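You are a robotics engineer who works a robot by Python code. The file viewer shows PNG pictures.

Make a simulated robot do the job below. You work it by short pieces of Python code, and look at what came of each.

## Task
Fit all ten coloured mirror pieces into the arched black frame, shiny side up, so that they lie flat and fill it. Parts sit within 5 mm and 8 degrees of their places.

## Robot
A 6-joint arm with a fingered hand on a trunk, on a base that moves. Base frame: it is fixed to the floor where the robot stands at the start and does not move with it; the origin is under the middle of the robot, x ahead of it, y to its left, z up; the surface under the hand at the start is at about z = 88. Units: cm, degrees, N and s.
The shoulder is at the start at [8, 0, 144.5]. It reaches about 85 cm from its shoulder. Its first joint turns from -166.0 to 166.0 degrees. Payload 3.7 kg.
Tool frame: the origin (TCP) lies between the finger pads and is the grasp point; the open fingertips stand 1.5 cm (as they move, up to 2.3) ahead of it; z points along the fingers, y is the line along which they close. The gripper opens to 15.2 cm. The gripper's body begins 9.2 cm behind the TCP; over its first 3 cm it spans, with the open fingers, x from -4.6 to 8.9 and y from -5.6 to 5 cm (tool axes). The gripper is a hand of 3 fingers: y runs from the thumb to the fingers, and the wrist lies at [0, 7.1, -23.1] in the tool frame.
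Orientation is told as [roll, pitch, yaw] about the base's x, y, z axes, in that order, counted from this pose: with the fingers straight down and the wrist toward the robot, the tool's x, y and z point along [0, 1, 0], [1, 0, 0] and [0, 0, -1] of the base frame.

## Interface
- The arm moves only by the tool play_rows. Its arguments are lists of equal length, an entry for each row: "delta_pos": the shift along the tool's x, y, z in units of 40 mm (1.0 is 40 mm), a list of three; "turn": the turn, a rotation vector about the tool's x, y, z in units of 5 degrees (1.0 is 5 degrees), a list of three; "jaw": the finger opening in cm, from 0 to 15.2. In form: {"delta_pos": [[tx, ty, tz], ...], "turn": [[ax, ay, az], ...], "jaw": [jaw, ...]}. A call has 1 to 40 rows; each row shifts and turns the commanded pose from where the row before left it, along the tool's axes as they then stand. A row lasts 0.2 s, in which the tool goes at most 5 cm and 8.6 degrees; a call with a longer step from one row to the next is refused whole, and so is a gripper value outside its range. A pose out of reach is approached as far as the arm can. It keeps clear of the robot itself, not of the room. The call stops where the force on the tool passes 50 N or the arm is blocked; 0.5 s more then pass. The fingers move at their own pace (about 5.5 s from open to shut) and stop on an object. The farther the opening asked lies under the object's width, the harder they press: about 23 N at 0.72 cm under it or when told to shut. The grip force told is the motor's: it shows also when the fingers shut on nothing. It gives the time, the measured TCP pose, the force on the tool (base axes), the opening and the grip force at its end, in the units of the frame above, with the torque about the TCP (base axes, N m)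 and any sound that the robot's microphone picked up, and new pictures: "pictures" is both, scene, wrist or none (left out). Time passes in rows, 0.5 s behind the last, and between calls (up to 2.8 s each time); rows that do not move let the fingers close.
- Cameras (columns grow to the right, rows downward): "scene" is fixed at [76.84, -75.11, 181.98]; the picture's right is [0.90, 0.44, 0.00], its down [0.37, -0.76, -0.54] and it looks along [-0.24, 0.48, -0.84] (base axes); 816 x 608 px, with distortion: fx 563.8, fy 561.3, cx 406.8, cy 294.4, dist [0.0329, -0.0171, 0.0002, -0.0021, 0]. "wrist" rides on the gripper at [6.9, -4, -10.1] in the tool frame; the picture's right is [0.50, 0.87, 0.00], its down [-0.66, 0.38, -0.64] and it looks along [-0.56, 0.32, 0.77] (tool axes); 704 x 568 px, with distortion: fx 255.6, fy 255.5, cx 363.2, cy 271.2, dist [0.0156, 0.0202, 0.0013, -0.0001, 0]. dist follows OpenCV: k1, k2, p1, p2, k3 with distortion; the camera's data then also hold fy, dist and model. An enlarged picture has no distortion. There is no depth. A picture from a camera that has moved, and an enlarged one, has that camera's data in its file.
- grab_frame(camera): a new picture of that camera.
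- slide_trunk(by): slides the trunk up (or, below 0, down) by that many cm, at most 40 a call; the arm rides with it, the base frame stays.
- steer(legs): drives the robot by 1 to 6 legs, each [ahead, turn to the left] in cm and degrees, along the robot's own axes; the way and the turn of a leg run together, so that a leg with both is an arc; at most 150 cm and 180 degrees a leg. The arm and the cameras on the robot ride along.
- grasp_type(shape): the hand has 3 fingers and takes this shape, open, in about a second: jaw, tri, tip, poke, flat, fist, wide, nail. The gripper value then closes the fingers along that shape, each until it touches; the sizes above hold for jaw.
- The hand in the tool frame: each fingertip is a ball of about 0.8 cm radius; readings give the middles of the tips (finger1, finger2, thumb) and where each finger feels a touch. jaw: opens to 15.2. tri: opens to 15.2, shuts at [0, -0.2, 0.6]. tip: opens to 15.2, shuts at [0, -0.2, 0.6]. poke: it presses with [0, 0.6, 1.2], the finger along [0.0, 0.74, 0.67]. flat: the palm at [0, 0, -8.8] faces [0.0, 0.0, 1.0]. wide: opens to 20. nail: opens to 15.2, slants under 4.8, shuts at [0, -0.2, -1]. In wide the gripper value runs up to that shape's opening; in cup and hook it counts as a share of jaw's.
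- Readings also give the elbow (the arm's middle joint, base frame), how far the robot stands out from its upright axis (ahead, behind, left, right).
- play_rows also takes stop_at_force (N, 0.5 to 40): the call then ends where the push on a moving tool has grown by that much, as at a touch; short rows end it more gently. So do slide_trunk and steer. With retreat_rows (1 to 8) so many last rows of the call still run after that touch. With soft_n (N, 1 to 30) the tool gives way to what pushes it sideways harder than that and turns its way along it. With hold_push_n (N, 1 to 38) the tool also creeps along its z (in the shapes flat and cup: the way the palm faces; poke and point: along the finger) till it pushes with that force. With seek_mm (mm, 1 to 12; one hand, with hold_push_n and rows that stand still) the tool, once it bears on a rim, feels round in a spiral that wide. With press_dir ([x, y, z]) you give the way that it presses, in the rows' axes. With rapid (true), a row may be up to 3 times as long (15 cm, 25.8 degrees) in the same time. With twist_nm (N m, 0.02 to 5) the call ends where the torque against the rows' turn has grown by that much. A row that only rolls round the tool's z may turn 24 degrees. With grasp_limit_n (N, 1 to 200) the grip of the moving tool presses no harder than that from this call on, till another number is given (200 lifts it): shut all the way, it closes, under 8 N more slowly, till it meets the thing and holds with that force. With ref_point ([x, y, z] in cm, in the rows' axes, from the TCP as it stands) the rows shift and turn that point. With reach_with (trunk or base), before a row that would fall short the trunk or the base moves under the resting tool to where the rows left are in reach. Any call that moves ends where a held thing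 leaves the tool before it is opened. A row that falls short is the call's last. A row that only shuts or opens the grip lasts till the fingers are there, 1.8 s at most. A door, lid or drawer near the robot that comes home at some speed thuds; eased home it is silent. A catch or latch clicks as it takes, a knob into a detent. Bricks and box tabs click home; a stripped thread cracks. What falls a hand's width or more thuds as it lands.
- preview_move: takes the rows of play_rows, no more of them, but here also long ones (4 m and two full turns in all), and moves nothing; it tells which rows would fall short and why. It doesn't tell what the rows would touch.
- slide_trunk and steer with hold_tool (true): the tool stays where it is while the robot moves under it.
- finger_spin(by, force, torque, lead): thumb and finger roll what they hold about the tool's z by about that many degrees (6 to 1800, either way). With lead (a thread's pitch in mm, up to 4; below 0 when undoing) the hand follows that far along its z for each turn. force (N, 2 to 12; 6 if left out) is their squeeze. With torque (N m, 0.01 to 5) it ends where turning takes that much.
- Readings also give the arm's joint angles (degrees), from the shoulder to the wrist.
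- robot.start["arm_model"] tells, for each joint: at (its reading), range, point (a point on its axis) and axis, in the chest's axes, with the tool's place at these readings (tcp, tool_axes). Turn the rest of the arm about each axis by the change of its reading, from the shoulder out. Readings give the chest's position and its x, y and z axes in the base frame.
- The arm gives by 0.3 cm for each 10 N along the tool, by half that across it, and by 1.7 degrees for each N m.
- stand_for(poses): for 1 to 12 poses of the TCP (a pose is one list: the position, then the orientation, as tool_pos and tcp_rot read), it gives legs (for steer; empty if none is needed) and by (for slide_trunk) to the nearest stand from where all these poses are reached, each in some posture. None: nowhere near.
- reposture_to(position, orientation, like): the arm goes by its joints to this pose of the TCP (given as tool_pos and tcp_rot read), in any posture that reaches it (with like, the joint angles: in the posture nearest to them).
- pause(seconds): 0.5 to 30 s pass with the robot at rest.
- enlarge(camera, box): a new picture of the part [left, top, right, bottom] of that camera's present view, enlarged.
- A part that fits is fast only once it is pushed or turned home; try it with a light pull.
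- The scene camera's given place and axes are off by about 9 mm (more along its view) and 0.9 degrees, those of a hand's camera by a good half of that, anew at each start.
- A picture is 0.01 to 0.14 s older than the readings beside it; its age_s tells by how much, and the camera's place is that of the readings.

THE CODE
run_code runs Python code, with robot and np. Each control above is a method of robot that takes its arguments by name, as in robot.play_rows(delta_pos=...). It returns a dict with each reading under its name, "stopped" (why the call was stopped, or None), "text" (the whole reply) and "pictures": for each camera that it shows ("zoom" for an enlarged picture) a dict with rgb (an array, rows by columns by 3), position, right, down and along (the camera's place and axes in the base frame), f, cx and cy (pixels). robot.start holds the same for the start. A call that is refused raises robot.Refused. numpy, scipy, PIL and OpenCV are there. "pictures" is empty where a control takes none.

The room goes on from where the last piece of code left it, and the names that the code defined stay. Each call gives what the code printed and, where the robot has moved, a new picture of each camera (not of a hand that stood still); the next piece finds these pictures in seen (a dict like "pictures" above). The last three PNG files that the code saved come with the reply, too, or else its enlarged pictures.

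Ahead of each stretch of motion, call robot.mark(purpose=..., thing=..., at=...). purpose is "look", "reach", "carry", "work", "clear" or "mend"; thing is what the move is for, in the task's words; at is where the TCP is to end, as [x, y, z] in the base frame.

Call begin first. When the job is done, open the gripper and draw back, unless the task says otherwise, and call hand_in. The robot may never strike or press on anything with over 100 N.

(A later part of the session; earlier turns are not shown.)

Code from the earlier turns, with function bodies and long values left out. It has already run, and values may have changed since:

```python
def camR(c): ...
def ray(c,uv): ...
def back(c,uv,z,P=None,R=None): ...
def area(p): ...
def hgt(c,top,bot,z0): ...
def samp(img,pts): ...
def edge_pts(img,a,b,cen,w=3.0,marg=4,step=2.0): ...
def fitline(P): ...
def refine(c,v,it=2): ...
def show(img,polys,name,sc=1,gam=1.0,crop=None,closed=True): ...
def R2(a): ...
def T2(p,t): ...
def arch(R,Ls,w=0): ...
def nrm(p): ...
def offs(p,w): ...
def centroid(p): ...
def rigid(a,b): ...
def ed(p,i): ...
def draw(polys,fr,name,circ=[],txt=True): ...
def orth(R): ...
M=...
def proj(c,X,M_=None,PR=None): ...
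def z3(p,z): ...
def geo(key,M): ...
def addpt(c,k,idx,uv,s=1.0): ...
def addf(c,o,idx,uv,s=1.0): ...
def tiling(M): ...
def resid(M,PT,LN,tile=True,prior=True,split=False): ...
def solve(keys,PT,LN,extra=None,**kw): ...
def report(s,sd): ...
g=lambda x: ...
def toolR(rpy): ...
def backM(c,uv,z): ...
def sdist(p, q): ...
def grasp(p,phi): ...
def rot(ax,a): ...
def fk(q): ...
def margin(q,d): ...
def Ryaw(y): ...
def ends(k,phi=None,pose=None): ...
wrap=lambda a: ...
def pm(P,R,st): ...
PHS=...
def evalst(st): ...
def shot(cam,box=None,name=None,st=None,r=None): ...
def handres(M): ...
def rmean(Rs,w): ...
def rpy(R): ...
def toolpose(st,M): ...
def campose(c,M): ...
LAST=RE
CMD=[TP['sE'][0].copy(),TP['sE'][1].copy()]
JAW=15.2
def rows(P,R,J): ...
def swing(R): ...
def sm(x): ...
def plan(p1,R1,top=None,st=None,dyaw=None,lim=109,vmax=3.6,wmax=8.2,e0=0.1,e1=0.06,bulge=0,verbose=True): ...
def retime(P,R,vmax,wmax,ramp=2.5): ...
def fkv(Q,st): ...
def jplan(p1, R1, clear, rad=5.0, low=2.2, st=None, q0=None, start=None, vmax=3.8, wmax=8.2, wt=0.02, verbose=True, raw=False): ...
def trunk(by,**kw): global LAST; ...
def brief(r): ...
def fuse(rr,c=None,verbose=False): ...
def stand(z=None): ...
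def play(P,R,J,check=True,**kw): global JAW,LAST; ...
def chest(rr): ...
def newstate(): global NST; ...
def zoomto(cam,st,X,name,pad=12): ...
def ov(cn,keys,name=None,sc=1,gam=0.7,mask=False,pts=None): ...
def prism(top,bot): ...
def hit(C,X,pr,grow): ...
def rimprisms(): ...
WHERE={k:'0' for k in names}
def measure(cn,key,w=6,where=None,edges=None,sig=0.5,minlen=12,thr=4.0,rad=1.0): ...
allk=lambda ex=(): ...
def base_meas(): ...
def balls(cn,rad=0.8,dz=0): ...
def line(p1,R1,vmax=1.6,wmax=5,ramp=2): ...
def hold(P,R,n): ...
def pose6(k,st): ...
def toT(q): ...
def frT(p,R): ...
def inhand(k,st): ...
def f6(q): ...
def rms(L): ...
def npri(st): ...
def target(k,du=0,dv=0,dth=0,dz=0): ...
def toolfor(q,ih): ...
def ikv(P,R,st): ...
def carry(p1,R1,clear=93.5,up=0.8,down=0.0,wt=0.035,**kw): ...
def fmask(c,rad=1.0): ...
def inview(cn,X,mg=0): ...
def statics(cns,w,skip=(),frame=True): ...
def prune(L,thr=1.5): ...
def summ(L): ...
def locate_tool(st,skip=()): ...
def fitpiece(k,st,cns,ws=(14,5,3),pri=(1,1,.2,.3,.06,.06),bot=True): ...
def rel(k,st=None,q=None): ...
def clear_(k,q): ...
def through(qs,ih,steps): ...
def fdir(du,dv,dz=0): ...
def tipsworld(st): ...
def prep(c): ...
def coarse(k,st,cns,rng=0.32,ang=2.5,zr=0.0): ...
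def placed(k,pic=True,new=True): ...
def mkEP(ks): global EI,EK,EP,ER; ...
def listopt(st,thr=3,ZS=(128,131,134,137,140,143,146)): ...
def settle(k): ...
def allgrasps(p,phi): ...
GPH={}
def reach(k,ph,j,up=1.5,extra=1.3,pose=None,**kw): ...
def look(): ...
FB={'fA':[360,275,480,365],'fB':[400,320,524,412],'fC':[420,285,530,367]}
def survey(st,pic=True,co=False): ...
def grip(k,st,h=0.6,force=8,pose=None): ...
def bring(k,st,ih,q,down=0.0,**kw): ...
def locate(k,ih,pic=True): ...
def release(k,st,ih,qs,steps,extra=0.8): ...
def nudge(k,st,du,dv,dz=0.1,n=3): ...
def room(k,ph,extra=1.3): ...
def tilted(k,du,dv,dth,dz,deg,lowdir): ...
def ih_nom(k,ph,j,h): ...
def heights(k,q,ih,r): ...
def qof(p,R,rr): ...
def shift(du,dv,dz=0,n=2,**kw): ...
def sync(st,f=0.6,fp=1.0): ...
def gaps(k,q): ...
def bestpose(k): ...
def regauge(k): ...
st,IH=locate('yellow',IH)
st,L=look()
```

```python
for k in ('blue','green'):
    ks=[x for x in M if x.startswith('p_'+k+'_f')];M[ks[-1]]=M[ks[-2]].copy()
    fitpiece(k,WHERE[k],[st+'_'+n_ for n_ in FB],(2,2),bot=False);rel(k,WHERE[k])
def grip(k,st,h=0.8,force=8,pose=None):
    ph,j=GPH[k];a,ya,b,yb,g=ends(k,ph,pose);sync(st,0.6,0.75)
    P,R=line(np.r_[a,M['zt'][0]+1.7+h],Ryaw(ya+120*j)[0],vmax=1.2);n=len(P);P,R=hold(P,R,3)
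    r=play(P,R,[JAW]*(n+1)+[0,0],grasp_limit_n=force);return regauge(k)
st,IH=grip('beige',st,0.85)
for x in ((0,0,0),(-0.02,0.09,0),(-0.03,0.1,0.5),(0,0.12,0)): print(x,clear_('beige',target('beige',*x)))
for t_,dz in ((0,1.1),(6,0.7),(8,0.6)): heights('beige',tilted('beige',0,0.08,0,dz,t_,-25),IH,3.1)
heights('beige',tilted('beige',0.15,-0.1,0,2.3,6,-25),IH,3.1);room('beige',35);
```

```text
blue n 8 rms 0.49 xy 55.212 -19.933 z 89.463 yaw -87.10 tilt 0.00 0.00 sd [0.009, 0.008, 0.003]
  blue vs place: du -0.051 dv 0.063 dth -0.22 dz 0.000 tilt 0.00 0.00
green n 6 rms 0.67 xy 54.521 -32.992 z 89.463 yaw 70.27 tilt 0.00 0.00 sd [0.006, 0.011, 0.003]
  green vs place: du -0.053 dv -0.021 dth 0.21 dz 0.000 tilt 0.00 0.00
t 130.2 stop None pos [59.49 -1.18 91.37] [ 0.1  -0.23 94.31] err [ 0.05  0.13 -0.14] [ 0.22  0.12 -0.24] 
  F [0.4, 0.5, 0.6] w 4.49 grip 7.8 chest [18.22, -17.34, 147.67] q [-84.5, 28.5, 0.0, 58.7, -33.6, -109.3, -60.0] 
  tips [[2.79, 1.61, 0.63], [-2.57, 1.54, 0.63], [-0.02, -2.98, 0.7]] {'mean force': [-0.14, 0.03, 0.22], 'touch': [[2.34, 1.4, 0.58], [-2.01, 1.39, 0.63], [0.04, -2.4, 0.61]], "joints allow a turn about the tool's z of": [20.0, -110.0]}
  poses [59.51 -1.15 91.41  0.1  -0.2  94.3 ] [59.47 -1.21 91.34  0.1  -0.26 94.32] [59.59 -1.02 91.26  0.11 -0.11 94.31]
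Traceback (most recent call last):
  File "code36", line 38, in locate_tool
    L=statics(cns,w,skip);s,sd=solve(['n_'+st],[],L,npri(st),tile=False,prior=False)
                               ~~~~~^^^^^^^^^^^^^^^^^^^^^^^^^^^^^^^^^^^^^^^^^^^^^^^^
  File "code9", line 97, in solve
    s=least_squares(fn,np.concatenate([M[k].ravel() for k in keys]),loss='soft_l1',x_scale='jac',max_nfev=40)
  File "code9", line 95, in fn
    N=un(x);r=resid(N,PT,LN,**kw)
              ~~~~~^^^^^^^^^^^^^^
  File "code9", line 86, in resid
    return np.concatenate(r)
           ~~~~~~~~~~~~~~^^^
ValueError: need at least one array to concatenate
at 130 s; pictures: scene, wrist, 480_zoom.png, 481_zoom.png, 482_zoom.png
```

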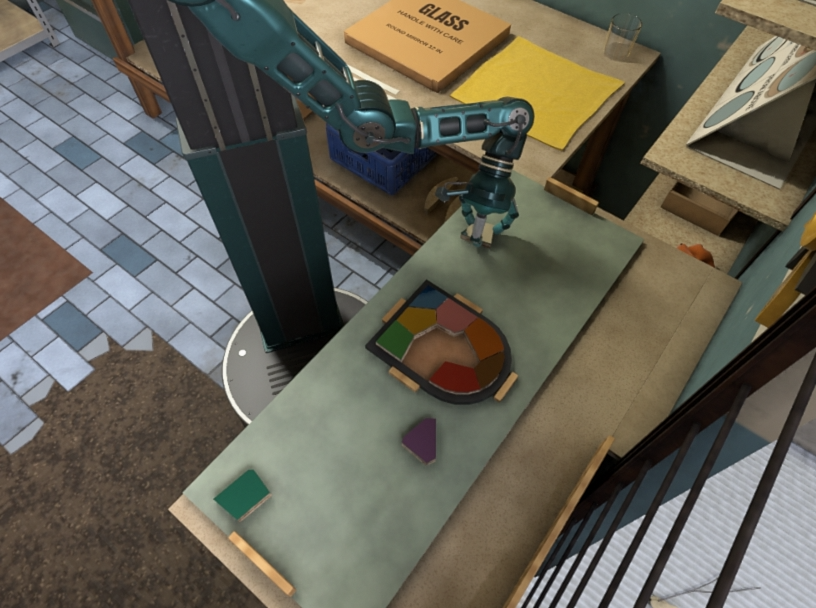

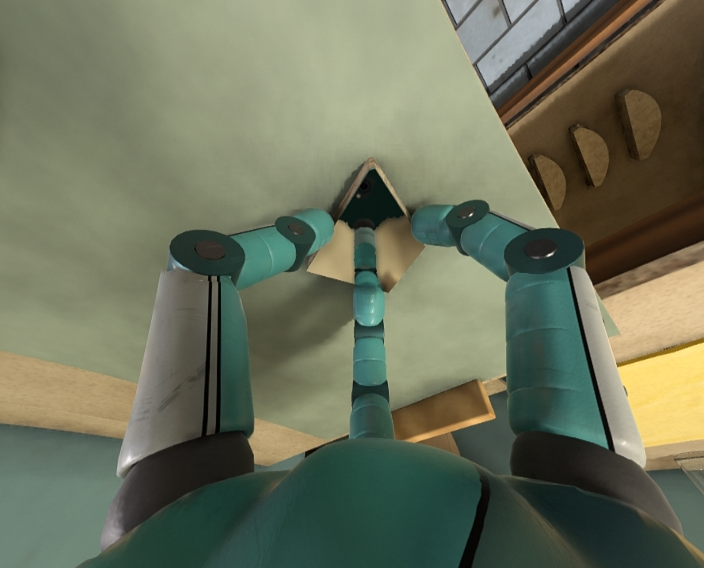

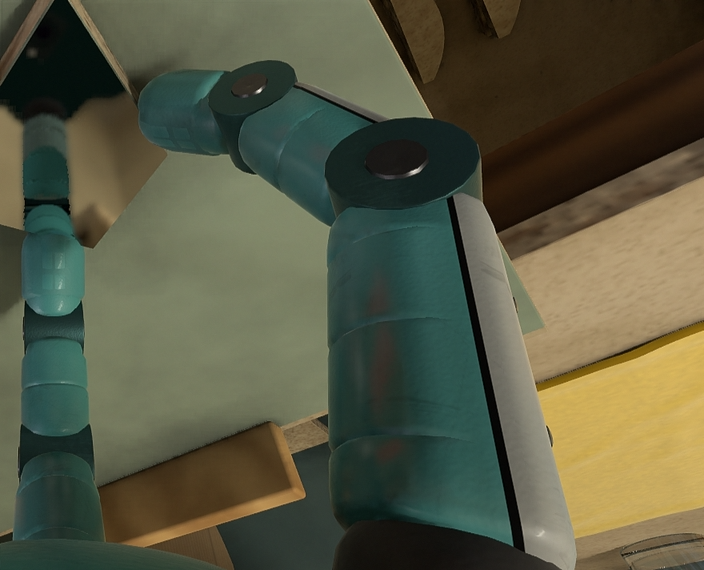

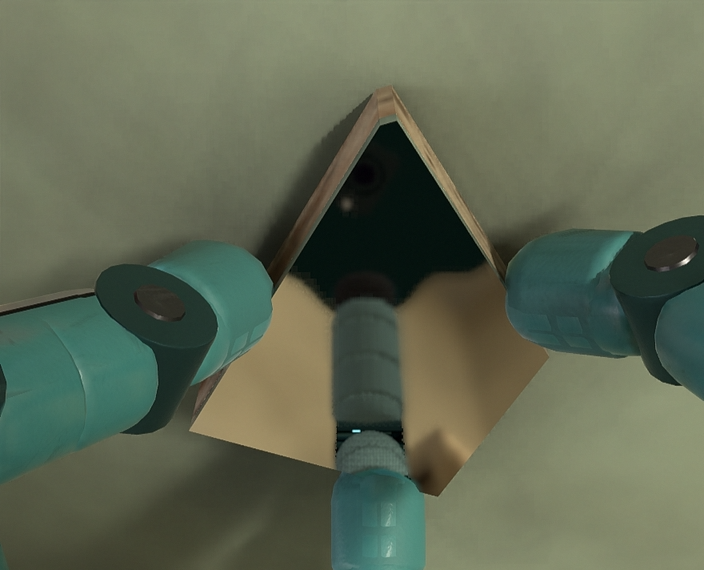

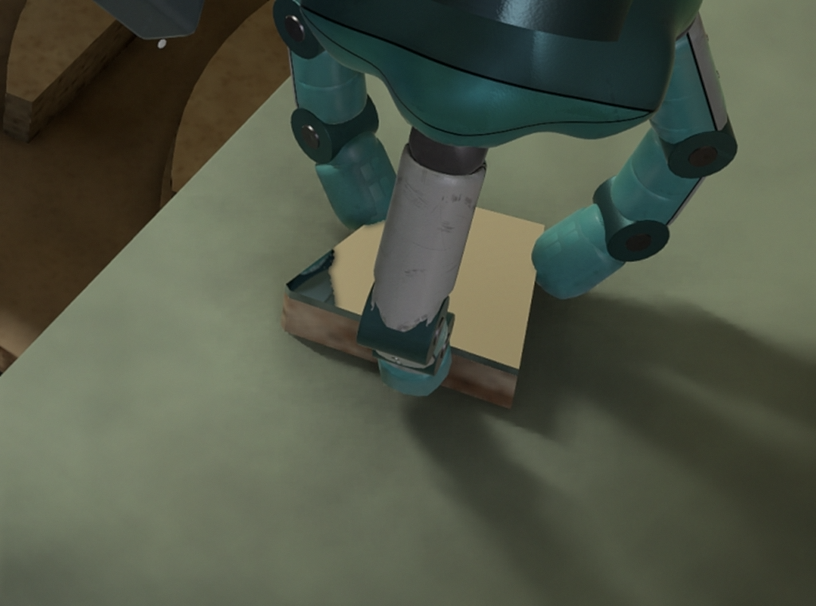

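```python
_lt=locate_tool
def locate_tool(st,skip=()):
    try: return _lt(st,skip)
    except ValueError:
        M['n_'+st]=np.array([0,0,0,-0.02,-0.06,0.02]);print('tool: no features');return []
st=WHERE['beige'];M['n_'+st]=np.array([0,0,0,-0.02,-0.06,0.02])
coarse('beige',st,[st+'_p'],0.3,3);Lp=fitpiece('beige',st,[st+'_p'],(5,3,3));IH=inhand('beige',st);print(IH[0]);ov(st+'_p',[('beige','top',st)],'a',pts=Lp)
for x in ((0,0,0),(-0.02,0.09,0),(-0.03,0.1,0.5),(0,0.12,0)): print(x,clear_('beige',target('beige',*x)))
for t_,dz in ((0,1.1),(6,0.7),(8,0.6)): heights('beige',tilted('beige',0,0.08,0,dz,t_,-25),IH,3.1)
heights('beige',tilted('beige',0,0.08,0,0.8,6,-85),IH,3.1)
heights('beige',tilted('beige',0.15,-0.1,0,2.3,6,-85),IH,3.1);heights('beige',tilted('beige',0.15,-0.1,0,2.3,6,-25),IH,3.1)
p_,R_=toolfor(target('beige',0,0.1,0,1),IH);T_=p_+np.array(LAST['fingertips'])*[1.12,1.12,1]@R_.T
print({j:sdist(geo((j,'top',s),M)[:,:2],T_[:,:2])[0].round(2) for j,s in WHERE.items() if s[0]=='f'})
```

```text
beige n 5 rms 0.07 xy 57.530 -1.552 z 88.931 yaw 1.23 tilt -0.03 -0.53 sd [0.021, 0.017, 0.002, 0.036, 0.005, 0.006]
[ 1.97 -0.2   2.45]
(0, 0, 0) {'yellow': 0.006, 'pink': 0.106, 'green': 0.146}
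(-0.02, 0.09, 0) {'yellow': -0.044, 'pink': 0.015, 'green': 0.203}
(-0.03, 0.1, 0.5) {'yellow': -0.035, 'pink': -0.03, 'green': 0.204}
(0, 0.12, 0) {'yellow': -0.036, 'pink': -0.013, 'green': 0.238}
  nails [1.73 1.67 1.68] under [1.7, 0, 0] bottom [1.1 1.1 1.1 1.1 1.1] q [ -48.   16.    0.   82.  -40. -104.  -87.] d 50.3 {'yellow': -0.022, 'pink': 0.027, 'green': 0.208}
  nails [1.5  0.92 0.94] under [1.7, 0, 0] bottom [0.78 0.76 0.16 0.48 0.81] q [ -46.   20.    0.   76.  -37. -104.  -90.] d 52.2 {'yellow': -0.018, 'pink': 0.021, 'green': 0.208}
  nails [1.46 0.7  0.72] under [1.7, 0, 0] bottom [ 0.71  0.68 -0.12  0.3   0.75] q [ -45.   21.    0.   73.  -36. -104.  -91.] d 52.8 {'yellow': -0.014, 'pink': 0.016, 'green': 0.209}
  nails [1.63 1.55 1.05] under [1.7, 0, 0] bottom [0.61 0.59 0.55 1.06 1.06] q [ -44.   15.    0.   84.  -34. -102.  -90.] d 49.8 {'yellow': -0.026, 'pink': 0.041, 'green': 0.215}
  nails [3.13 3.05 2.55] under [1.7, 0, 0] bottom [2.11 2.09 2.05 2.56 2.56] q [ -44.   16.    0.   87.  -35. -105.  -92.] d 49.0 {'yellow': 0.178, 'pink': 0.235, 'green': 0.173}
  nails [3.1  2.52 2.54] under [1.7, 0, 0] bottom [2.38 2.36 1.76 2.08 2.41] q [ -45.   20.    0.   79.  -37. -107.  -92.] d 51.3 {'yellow': 0.187, 'pink': 0.216, 'green': 0.167}
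{'yellow': array([-0.89,  4.87,  4.08]), 'blue': array([2.87, 7.25, 8.88]), 'pink': array([1.25, 1.32, 5.7 ]), 'red': array([8.34, 4.99, 3.39]), 'brown': array([11.76,  5.86,  8.44]), 'orange': array([6.37, 1.81, 7.6 ]), 'green': array([4.12, 7.91, 3.71])}
at 130 s; pictures: a.png
```

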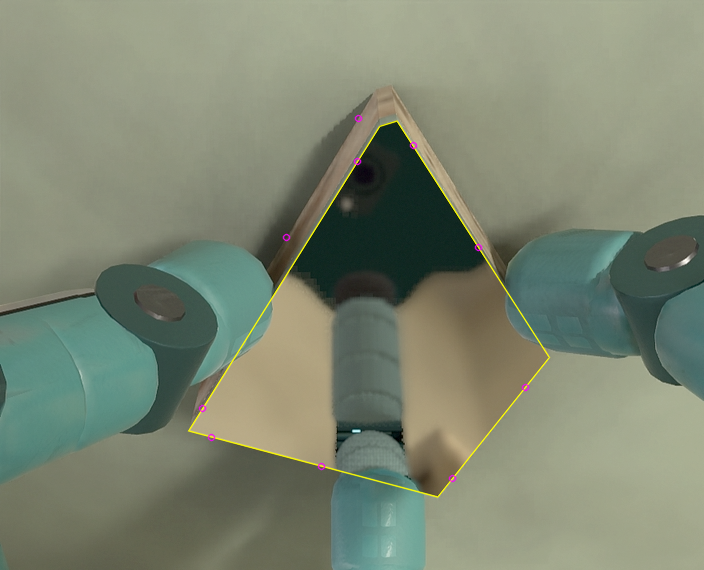

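```python
r=bring('beige',st,IH,tilted('beige',0.25,-0.15,0,2.5,7,-25))
st,IH=locate('beige',IH)
qs=[tilted('beige',0.2,-0.12,0,1.5,7,-25),tilted('beige',0.12,-0.06,0,1.0,7,-25),tilted('beige',-0.09,0.09,0,0.97,7,-25)]
for q in qs: heights('beige',q,IH,3.1)
```

```text
len 31 of 27 tilt 8 low 92.9 ztop 96.2 xmax 65 d [55.67 51.54] 
 q min [ -85.   20.    0.   61.  -40. -111.  -93.] max [ -45.   29.    0.   84.  -34. -107.  -61.] end [ -45.   21.    0.   78.  -37. -107.  -93.]
rows 11 tilt 8.0
t 132.9 stop None pos [ 62.28 -28.36  94.32] [ 6.42 -3.52 81.52] err [-0.01  0.05  0.16] [-0.15 -0.35  0.05] 
  F [0.2, -0.3, -0.7] w 4.49 grip 8.0 chest [18.23, -17.34, 147.67] q [-44.9, 20.7, 0.0, 78.6, -37.1, -107.3, -93.1] 
  tips [[2.79, 1.61, 0.63], [-2.57, 1.54, 0.63], [-0.02, -2.98, 0.7]] {'touch': [[2.28, 1.4, 0.58], [-2.03, 1.44, 0.62], [-0.05, -2.44, 0.61]], "joints allow a turn about the tool's z of": [10.0, -80.0]}
  poses [ 62.25 -28.34  94.34   6.4   -3.5   81.5 ] [ 62.31 -28.38  94.3    6.43  -3.54  81.55] [ 62.41 -28.26  94.36   6.53  -3.45  81.48]
tool n 46 rms 0.35 n [-0.03  0.04 -0.06] [-0.01 -0.04  0.01] sd [0.01 0.   0.  ] -> [ 62.29 -28.39  94.34] [ 6.47 -3.47 81.46]
beige n 9 rms 0.42 xy 60.074 -28.122 z 92.116 yaw -11.43 tilt 4.20 5.03 sd [0.011, 0.009, 0.002, 0.02, 0.004, 0.005]
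  beige vs place: du 0.259 dv -0.127 dth -0.01 dz 2.652 tilt 4.20 5.03
   {'yellow': 0.298, 'pink': 0.255, 'green': 0.233}
  slip [-0.   -0.    0.01] [ 0.23 -0.23  0.02]
  nails [2.34 1.64 1.69] under [1.7, 0, 0] bottom [1.6  1.57 0.87 1.24 1.63] q [ -45.   21.    0.   75.  -37. -106.  -92.] d 52.2 {'yellow': 0.242, 'pink': 0.24, 'green': 0.189}
  nails [1.84 1.14 1.19] under [1.7, 0, 0] bottom [1.1  1.07 0.37 0.74 1.13] q [ -45.   21.    0.   75.  -37. -105.  -91.] d 52.5 {'yellow': 0.146, 'pink': 0.171, 'green': 0.179}
  nails [1.81 1.11 1.16] under [1.7, 0, 0] bottom [1.07 1.04 0.34 0.71 1.1 ] q [ -45.   21.    0.   75.  -37. -105.  -91.] d 52.3 {'yellow': -0.085, 'pink': -0.001, 'green': 0.159}
at 133 s; pictures: scene, wrist, a.png
```

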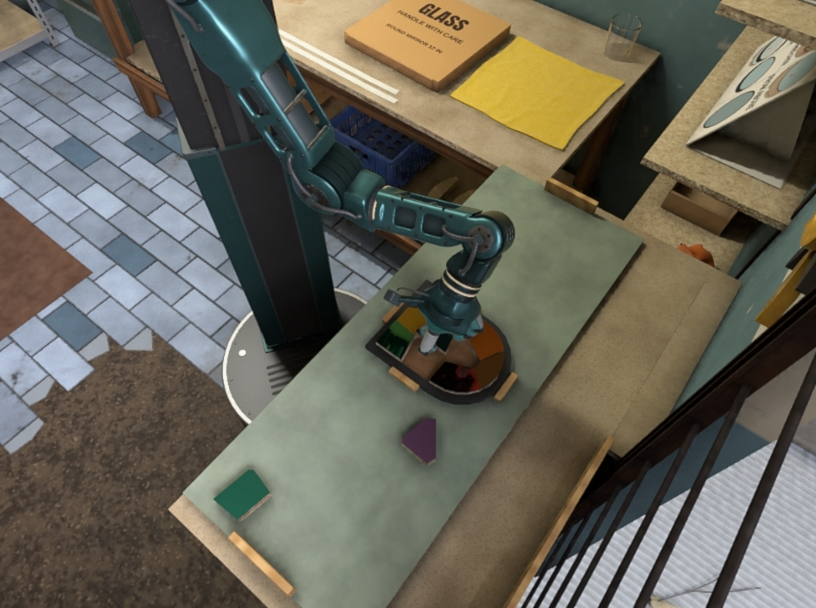

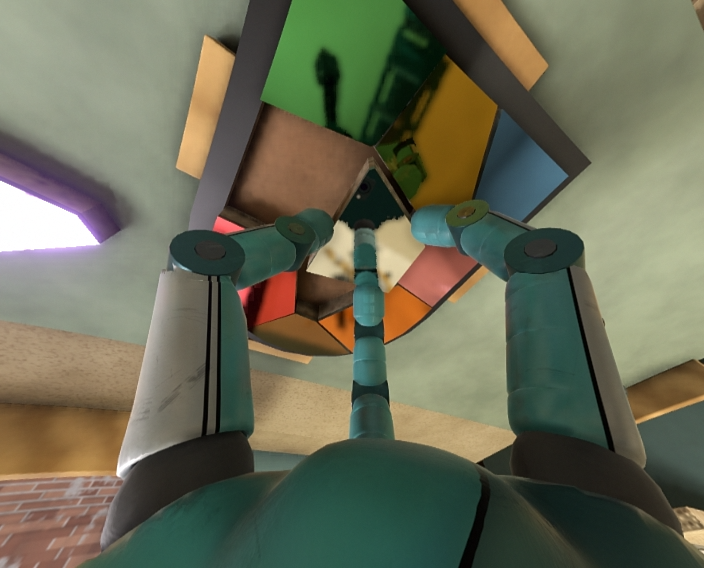

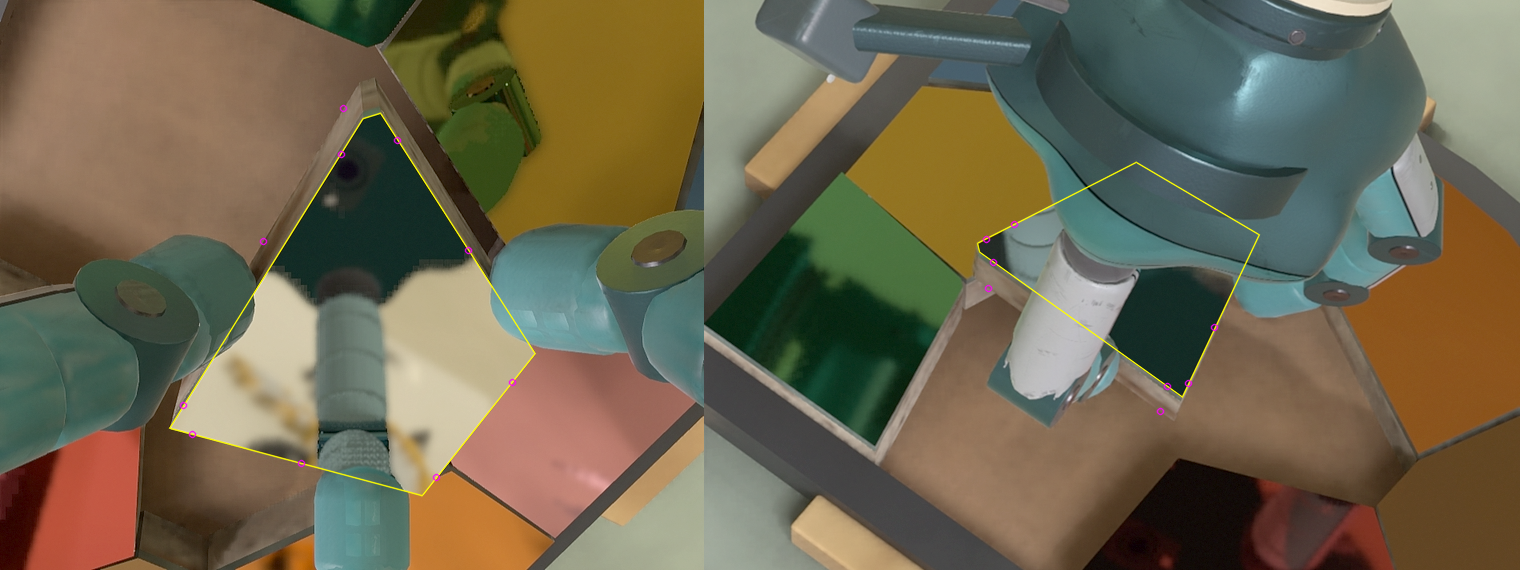

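```python
sync(st,0.6,0.75);P,R=through(qs,IH,[2,2,2]);r=play(P,R,0,stop_at_force=2.5)
st,IH=locate('beige',IH);heights('beige',pose6('beige',st),IH,3.1)
```

```text
t 134.6 stop None pos [ 62.02 -28.06  92.65] [ 7.06 -3.59 81.47] err [-0.    0.04  0.02] [ 0.19 -0.    0.02] 
  F [0.9, 0.3, 0.0] w 4.54 grip 8.3 chest [18.22, -17.35, 147.67] q [-45.2, 20.7, 0.0, 74.9, -36.4, -105.1, -90.9] 
  tips [[2.79, 1.61, 0.63], [-2.57, 1.54, 0.63], [-0.02, -2.98, 0.7]] {'touch': [[2.27, 1.32, 0.54], [-2.0, 1.34, 0.59], [0.0, -2.39, 0.64]], "joints allow a turn about the tool's z of": [20.0, -80.0]}
  poses [ 62.01 -28.02  92.68   7.    -3.6   81.5 ] [ 62.02 -28.11  92.63   7.12  -3.57  81.44] [ 62.11 -28.09  92.64   7.19  -3.63  81.57]
tool n 45 rms 0.39 n [-0.09  0.05 -0.01] [ 0.03 -0.04  0.04] sd [0. 0. 0.] -> [ 62.06 -28.11  92.69] [ 7.12 -3.5  81.48]
beige n 9 rms 0.23 xy 59.820 -27.850 z 90.534 yaw -11.35 tilt 4.55 6.07 sd [0.011, 0.009, 0.002, 0.02, 0.004, 0.004]
  beige vs place: du -0.046 dv 0.087 dth 0.07 dz 1.071 tilt 4.55 6.07
   {'yellow': -0.058, 'pink': 0.001, 'green': 0.185}
  slip [-0.    0.   -0.04] [0.16 0.43 0.03]
  nails [1.87 1.16 1.21] under [1.7, 0, 0] bottom [1.18 1.14 0.39 0.79 1.21] q [ -45.   21.    0.   75.  -37. -105.  -91.] d 52.4 {'yellow': -0.058, 'pink': 0.001, 'green': 0.185}
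at 135 s; pictures: scene, wrist, a.png
```

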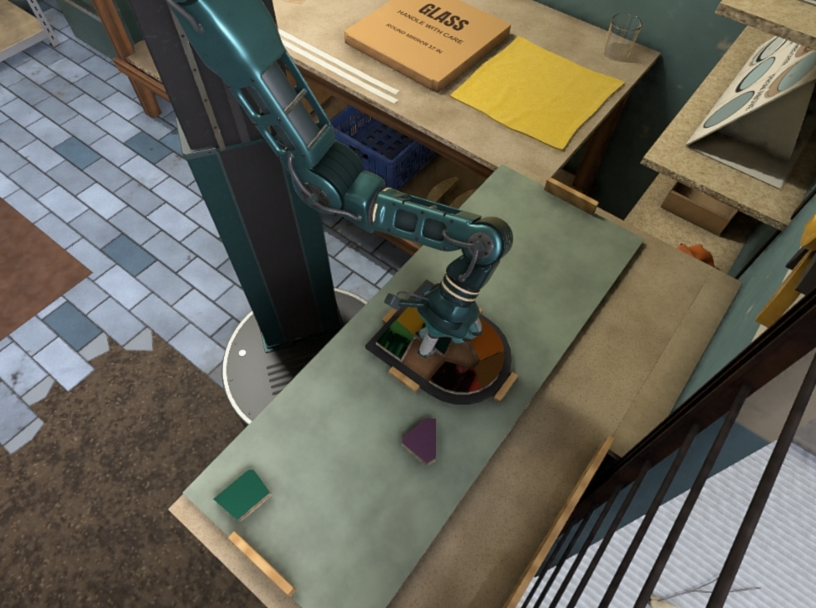

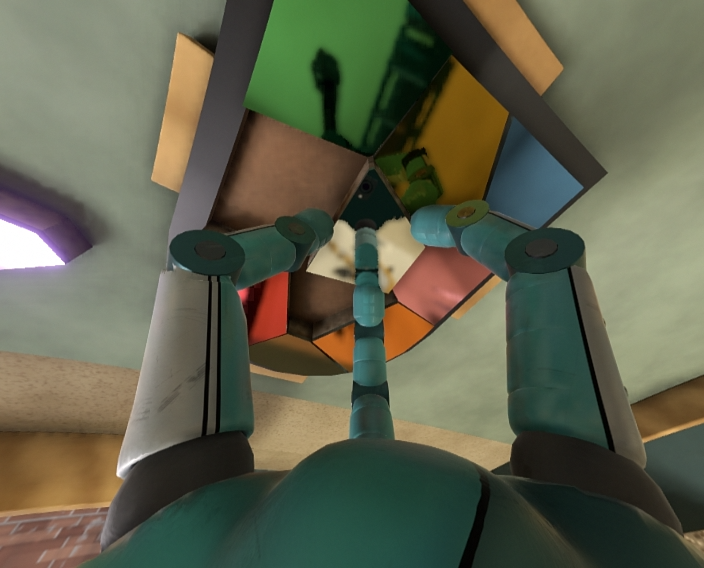

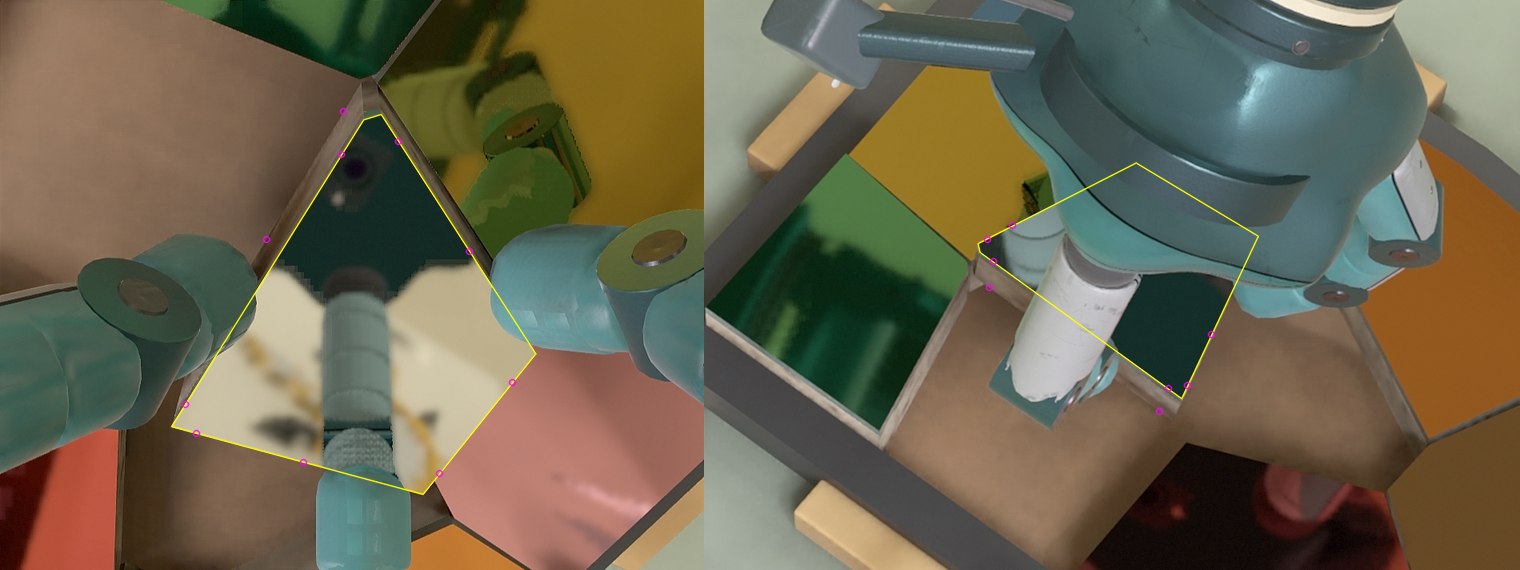

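```python
r=release('beige',st,IH,[],[],0.9);st,L,Lp=placed('beige')
T_=tipsworld(st);print(sdist(geo(('beige','top',st),M)[:,:2],T_[:,:2])[0],T_[:,2]-91.16,sdist(geo(('pink','top',WHERE['pink']),M)[:,:2],T_[:,:2])[0])
bestpose('teal');bestpose('purple');
```

```text
t 135.8 stop None pos [ 62.01 -28.07  92.67] [ 7.09 -3.59 81.51] err [-0.04  0.05 -0.03] [ 0.14 -0.02  0.04] 
  F [-0.3, -0.1, 0.7] w 5.39 grip 0.0 chest [18.22, -17.35, 147.67] q [-45.2, 20.7, 0.0, 74.9, -36.4, -105.1, -91.0] 
  tips [[3.13, 1.79, 0.66], [-2.99, 1.69, 0.6], [-0.03, -3.5, 0.58]] {'mean force': [-0.03, -0.03, -0.16], "joints allow a turn about the tool's z of": [20.0, -80.0]}
  poses [ 62.02 -28.03  92.7    7.    -3.6   81.5 ] [ 62.01 -28.1   92.63   7.18  -3.58  81.52] [ 62.12 -28.1   92.66   7.21  -3.64  81.55]
tool n 13 rms 0.29 n [-0.1   0.   -0.05] [ 0.02 -0.05  0.05] sd [0.01 0.01 0.01] -> [ 62.05 -28.12  92.72] [ 7.1  -3.51 81.47]
beige n 9 rms 0.29 xy 59.912 -27.851 z 89.439 yaw -11.14 tilt 0.10 -0.24 sd [0.01, 0.009, 0.002, 0.018, 0.004, 0.005]
  beige vs place: du 0.045 dv 0.104 dth 0.28 dz -0.025 tilt 0.10 -0.24
{'yellow': 0.024, 'pink': -0.011, 'green': 0.256}
[0.79 1.08 1.24] [1.4  0.7  0.76] [1.2  1.59 5.97]
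teal best [-0.01, 0.069, 0.282] {'wall1': 0.122, 'wall2': 0.318, 'yellow': 0.286, 'red': 0.151, 'beige': 0.122, 'green': 0.16}
purple best [0.032, 0.06, 0.274] {'pink': 0.14, 'red': 0.2, 'beige': 0.067, 'brown': 0.069, 'orange': 0.078}
at 136 s; pictures: scene, wrist, a.png
```

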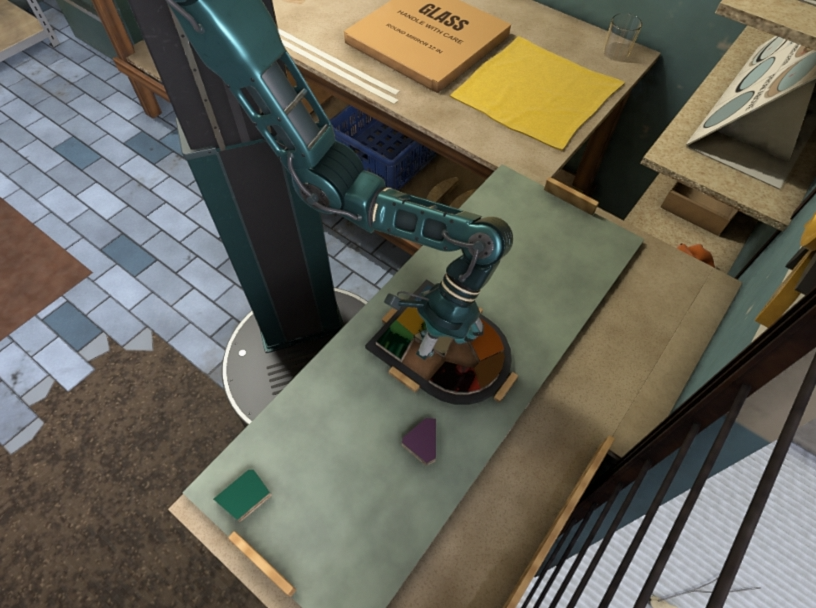

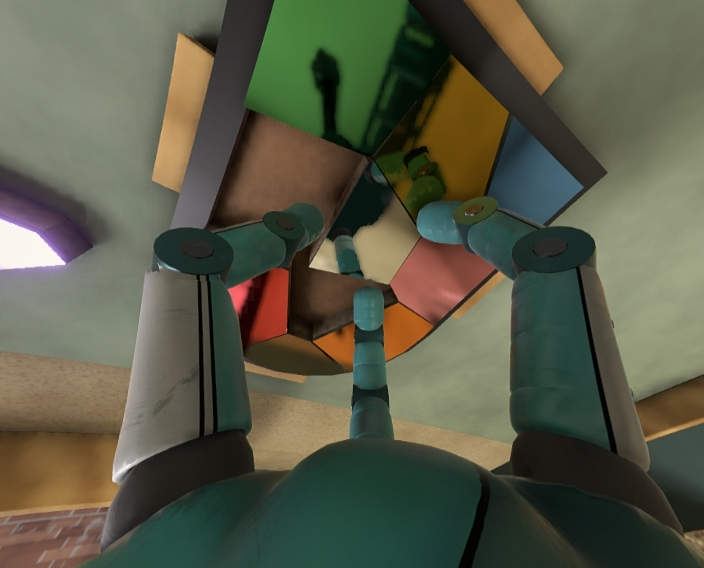

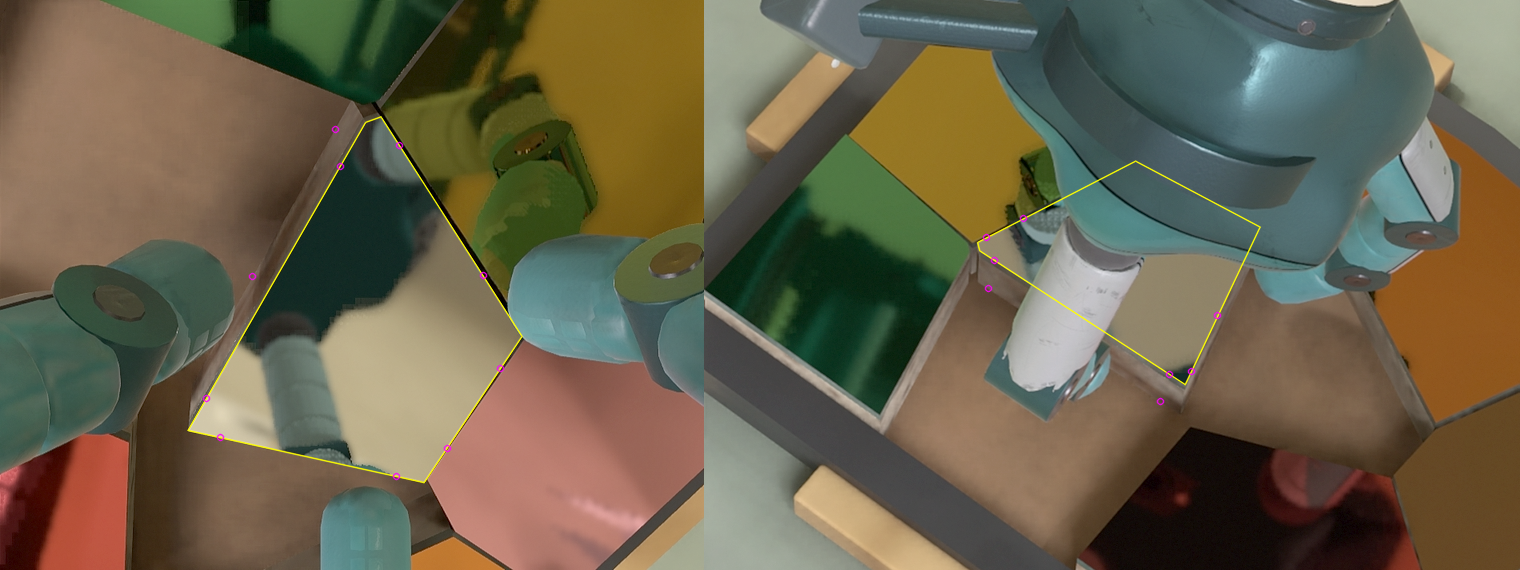

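```python
sync(st,0);P=np.array([CMD[0]+fdir(-0.995*x,-0.08*x,-0.04) for x in (0.22,0.42,0.54,0.64,0.73,0.8)]);R=np.array([CMD[1]]*len(P))
robot.mark(purpose='work',thing='beige mirror piece',at=[float(x) for x in P[-1]])
r=play(P,R,JAW,stop_at_force=2.0)
M['p_beige_'+WHERE['beige']][:2]+=fdir(-0.12,-0.01)[:2]
st,L,Lp=placed('beige');T_=tipsworld(st);print(sdist(geo(('beige','top',st),M)[:,:2],T_[:,:2])[0]);bestpose('teal');bestpose('purple');
```

```text
t 137.4 stop None pos [ 61.22 -27.92  92.54] [ 7.06 -3.57 81.52] err [-0.04  0.1  -0.13] [ 0.11 -0.05  0.05] 
  F [2.5, 0.2, 0.3] w 5.44 grip 0.0 chest [18.24, -17.36, 147.67] q [-45.5, 19.2, 0.0, 77.0, -36.5, -105.7, -91.1] 
  tips [[3.13, 1.79, 0.66], [-3.07, 1.78, 0.59], [0.01, -3.62, 0.6]] {'touch': [None, [-2.53, 1.7, 1.04], None], "joints allow a turn about the tool's z of": [20.0, -80.0]}
  poses [ 61.2  -27.93  92.57   7.    -3.6   81.5 ] [ 61.23 -27.91  92.52   7.11  -3.55  81.54] [ 61.28 -27.75  92.61   7.16  -3.6   81.51]
tool n 13 rms 0.33 n [-0.07 -0.02 -0.07] [ 0.07 -0.07  0.03] sd [0.01 0.01 0.01] -> [ 61.29 -27.96  92.58] [ 7.05 -3.51 81.45]
beige n 7 rms 0.22 xy 59.730 -27.884 z 89.438 yaw -10.02 tilt 0.05 -0.36 sd [0.02, 0.015, 0.003, 0.041, 0.004, 0.01]
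  beige vs place: du -0.126 dv 0.035 dth 1.40 dz -0.026 tilt 0.05 -0.36
{'yellow': -0.046, 'pink': -0.036, 'green': 0.091}
[1.35 0.63 1.3 ]
teal best [-0.008, 0.034, 0.927] {'wall1': 0.081, 'wall2': 0.337, 'yellow': 0.315, 'red': 0.111, 'beige': 0.081, 'green': 0.138}
purple best [-0.026, 0.007, 0.043] {'pink': 0.131, 'red': 0.159, 'beige': 0.124, 'brown': 0.121, 'orange': 0.147}
at 137 s; pictures: scene, wrist, a.png
```

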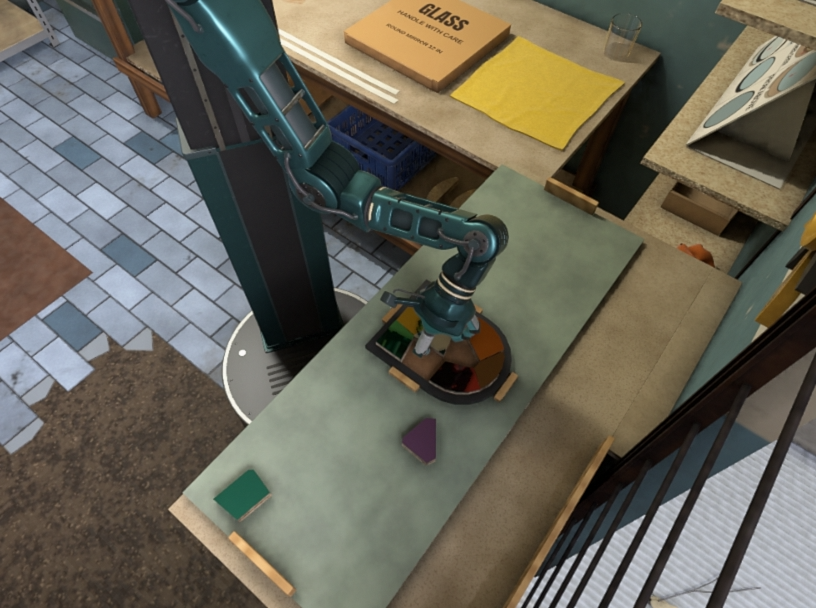

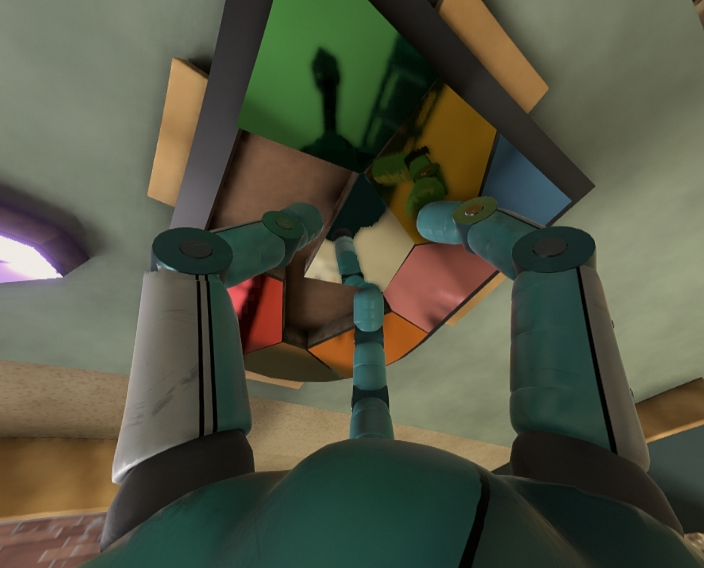

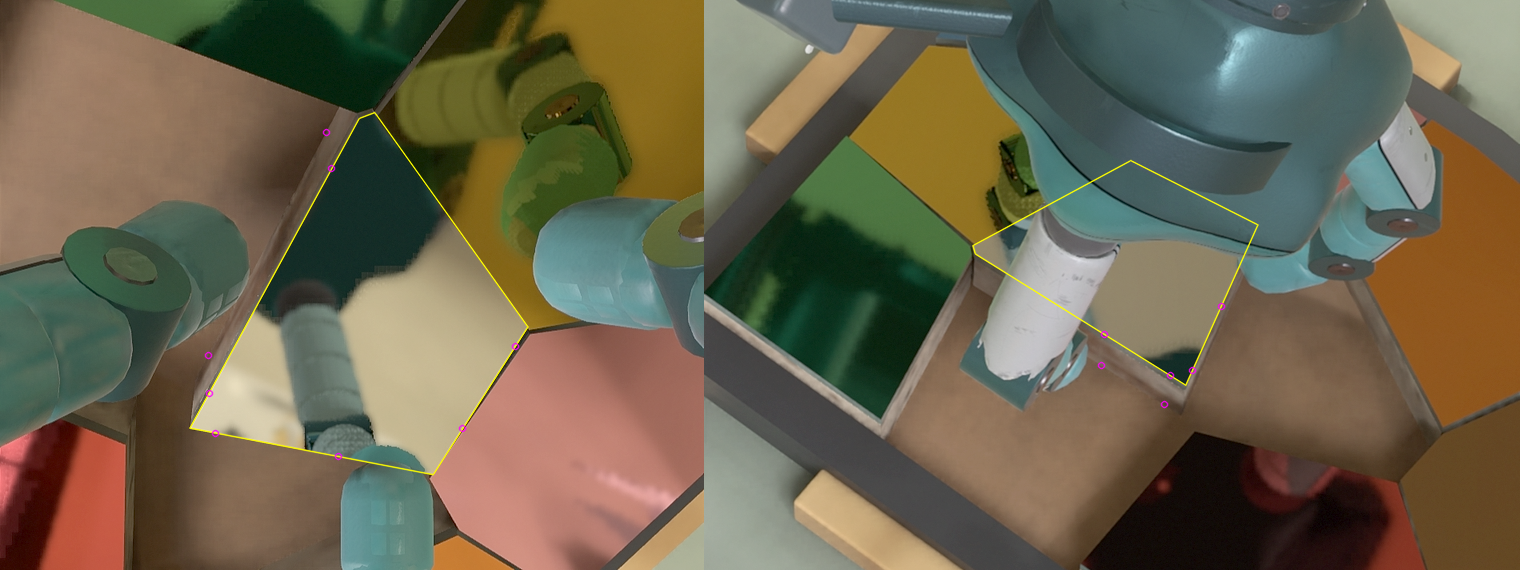

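```python
settle('beige');sync(st)
def reach(k,ph,j,up=1.5,extra=1.3,pre=None,**kw):
    a,ya,b,yb,g=ends(k,ph);GPH[k]=(ph,j);zt=M['zt'][0];jw=2*(g['r']-0.8)+extra;c0=CMD[0].copy()
    if pre is not None: CMD[0]=c0+pre
    P,R=carry(np.r_[a,zt+4.5],Ryaw(ya+120*j)[0],clear=93.2,up=up,rad=5,low=1.9,**kw)
    if pre is not None: P=np.r_[[CMD[0]],P];R=np.r_[[CMD[1]],R];CMD[0]=c0
    robot.mark(purpose='reach',thing=k+' mirror piece',at=[float(a[0]),float(a[1]),float(zt+2.5)])
    J=np.full(len(P),jw);J[:2]=JAW
    return play(P,R,J)
reach('purple',62,2,pre=fdir(0.2,0.02,0.15));st,L=look()
def survey(st,ks,w=(3,2),pic=True):
    cns=[]
    for n_,b_ in FB.items(): shot('scene',b_,st+'_'+n_,st,LAST);cns.append(st+'_'+n_)
    f0=M['fr'].copy()
    for w_ in (5,3):
        L=sum([measure(cn,('F',o),w_,minlen=25) for cn in cns for o in ('in','out','floor','base')],[]);solve(['fr'],[],L,tile=False,prior=False)
    L=prune(L,1);solve(['fr'],[],L,tile=False,prior=False);print('frame',summ(L),'moved',(M['fr']-f0)[:2].round(3).tolist(),np.degrees(M['fr'][2]-f0[2]).round(2))
    for k in ks:
        nm='f'+st+'v';M['p_%s_%s'%(k,nm)]=pose6(k,WHERE[k])[:3].copy();WHERE[k]=nm;fitpiece(k,nm,cns,w,bot=False)
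    for k in ks: rel(k,WHERE[k]);print('      ',clear_(k,pose6(k,WHERE[k])))
    if pic:
        c=shot('scene',[365,280,520,400],st+'_F',st,LAST);ov(st+'_F',[(k,'top',WHERE[k]) for k in ks],'f',2)
survey(st,['pink','orange','brown','red','beige','green']);bestpose('purple');
```

```text
len 20 of 19 tilt 8 low 93.0 ztop 95.6 xmax 67 d [50.97 55.8 ] 
 q min [ -45.   19.    0.   60.  -40. -108. -104.] max [-25.  30.   0.  84. -37. -80. -93.] end [ -25.   30.    0.   60.  -39.  -80. -103.]
rows 8 tilt 8.0
t 139.6 stop None pos [ 66.81 -46.35  93.52] [-0.01  0.1  86.08] err [-0.19 -0.12  0.06] [-0.1  -0.   -0.22] 
  F [-1.1, -0.4, 0.5] w 5.74 grip 0.1 chest [18.21, -17.32, 147.67] q [-24.6, 29.9, 0.0, 60.9, -38.7, -80.0, -103.4] 
  tips [[3.29, 1.93, 0.57], [-3.25, 1.82, 0.57], [0.01, -3.82, 0.57]] {"joints allow a turn about the tool's z of": [50.0, -60.0]}
  poses [ 66.79 -46.4   93.54  -0.     0.2   86.  ] [ 66.83 -46.3   93.49  -0.02   0.01  86.16] [ 66.92 -46.23  93.48   0.01   0.09  86.17]
tool n 33 rms 0.30 n [ 0.05 -0.03  0.03] [-0.01  0.02  0.08] sd [0.01 0.01 0.01] -> [ 66.82 -46.31  93.59] [-0.03  0.05 86.12]
frame n 12 rms 0.16 moved [-0.005, -0.012] 0.06
Traceback (most recent call last):
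  File "code36", line 49, in fitpiece
    s,sd=solve([key],[],Lp,lambda N:(N[key]-q0)/pri,tile=False,prior=False)
         ~~~~~^^^^^^^^^^^^^^^^^^^^^^^^^^^^^^^^^^^^^^^^^^^^^^^^^^^^^^^^^^^^^
  File "code9", line 97, in solve
    s=least_squares(fn,np.concatenate([M[k].ravel() for k in keys]),loss='soft_l1',x_scale='jac',max_nfev=40)
  File "code9", line 95, in fn
    N=un(x);r=resid(N,PT,LN,**kw)
              ~~~~~^^^^^^^^^^^^^^
  File "code9", line 86, in resid
    return np.concatenate(r)
           ~~~~~~~~~~~~~~^^^
ValueError: need at least one array to concatenate
at 140 s; pictures: scene, wrist, 531_zoom.png, 532_zoom.png, 533_zoom.png
```

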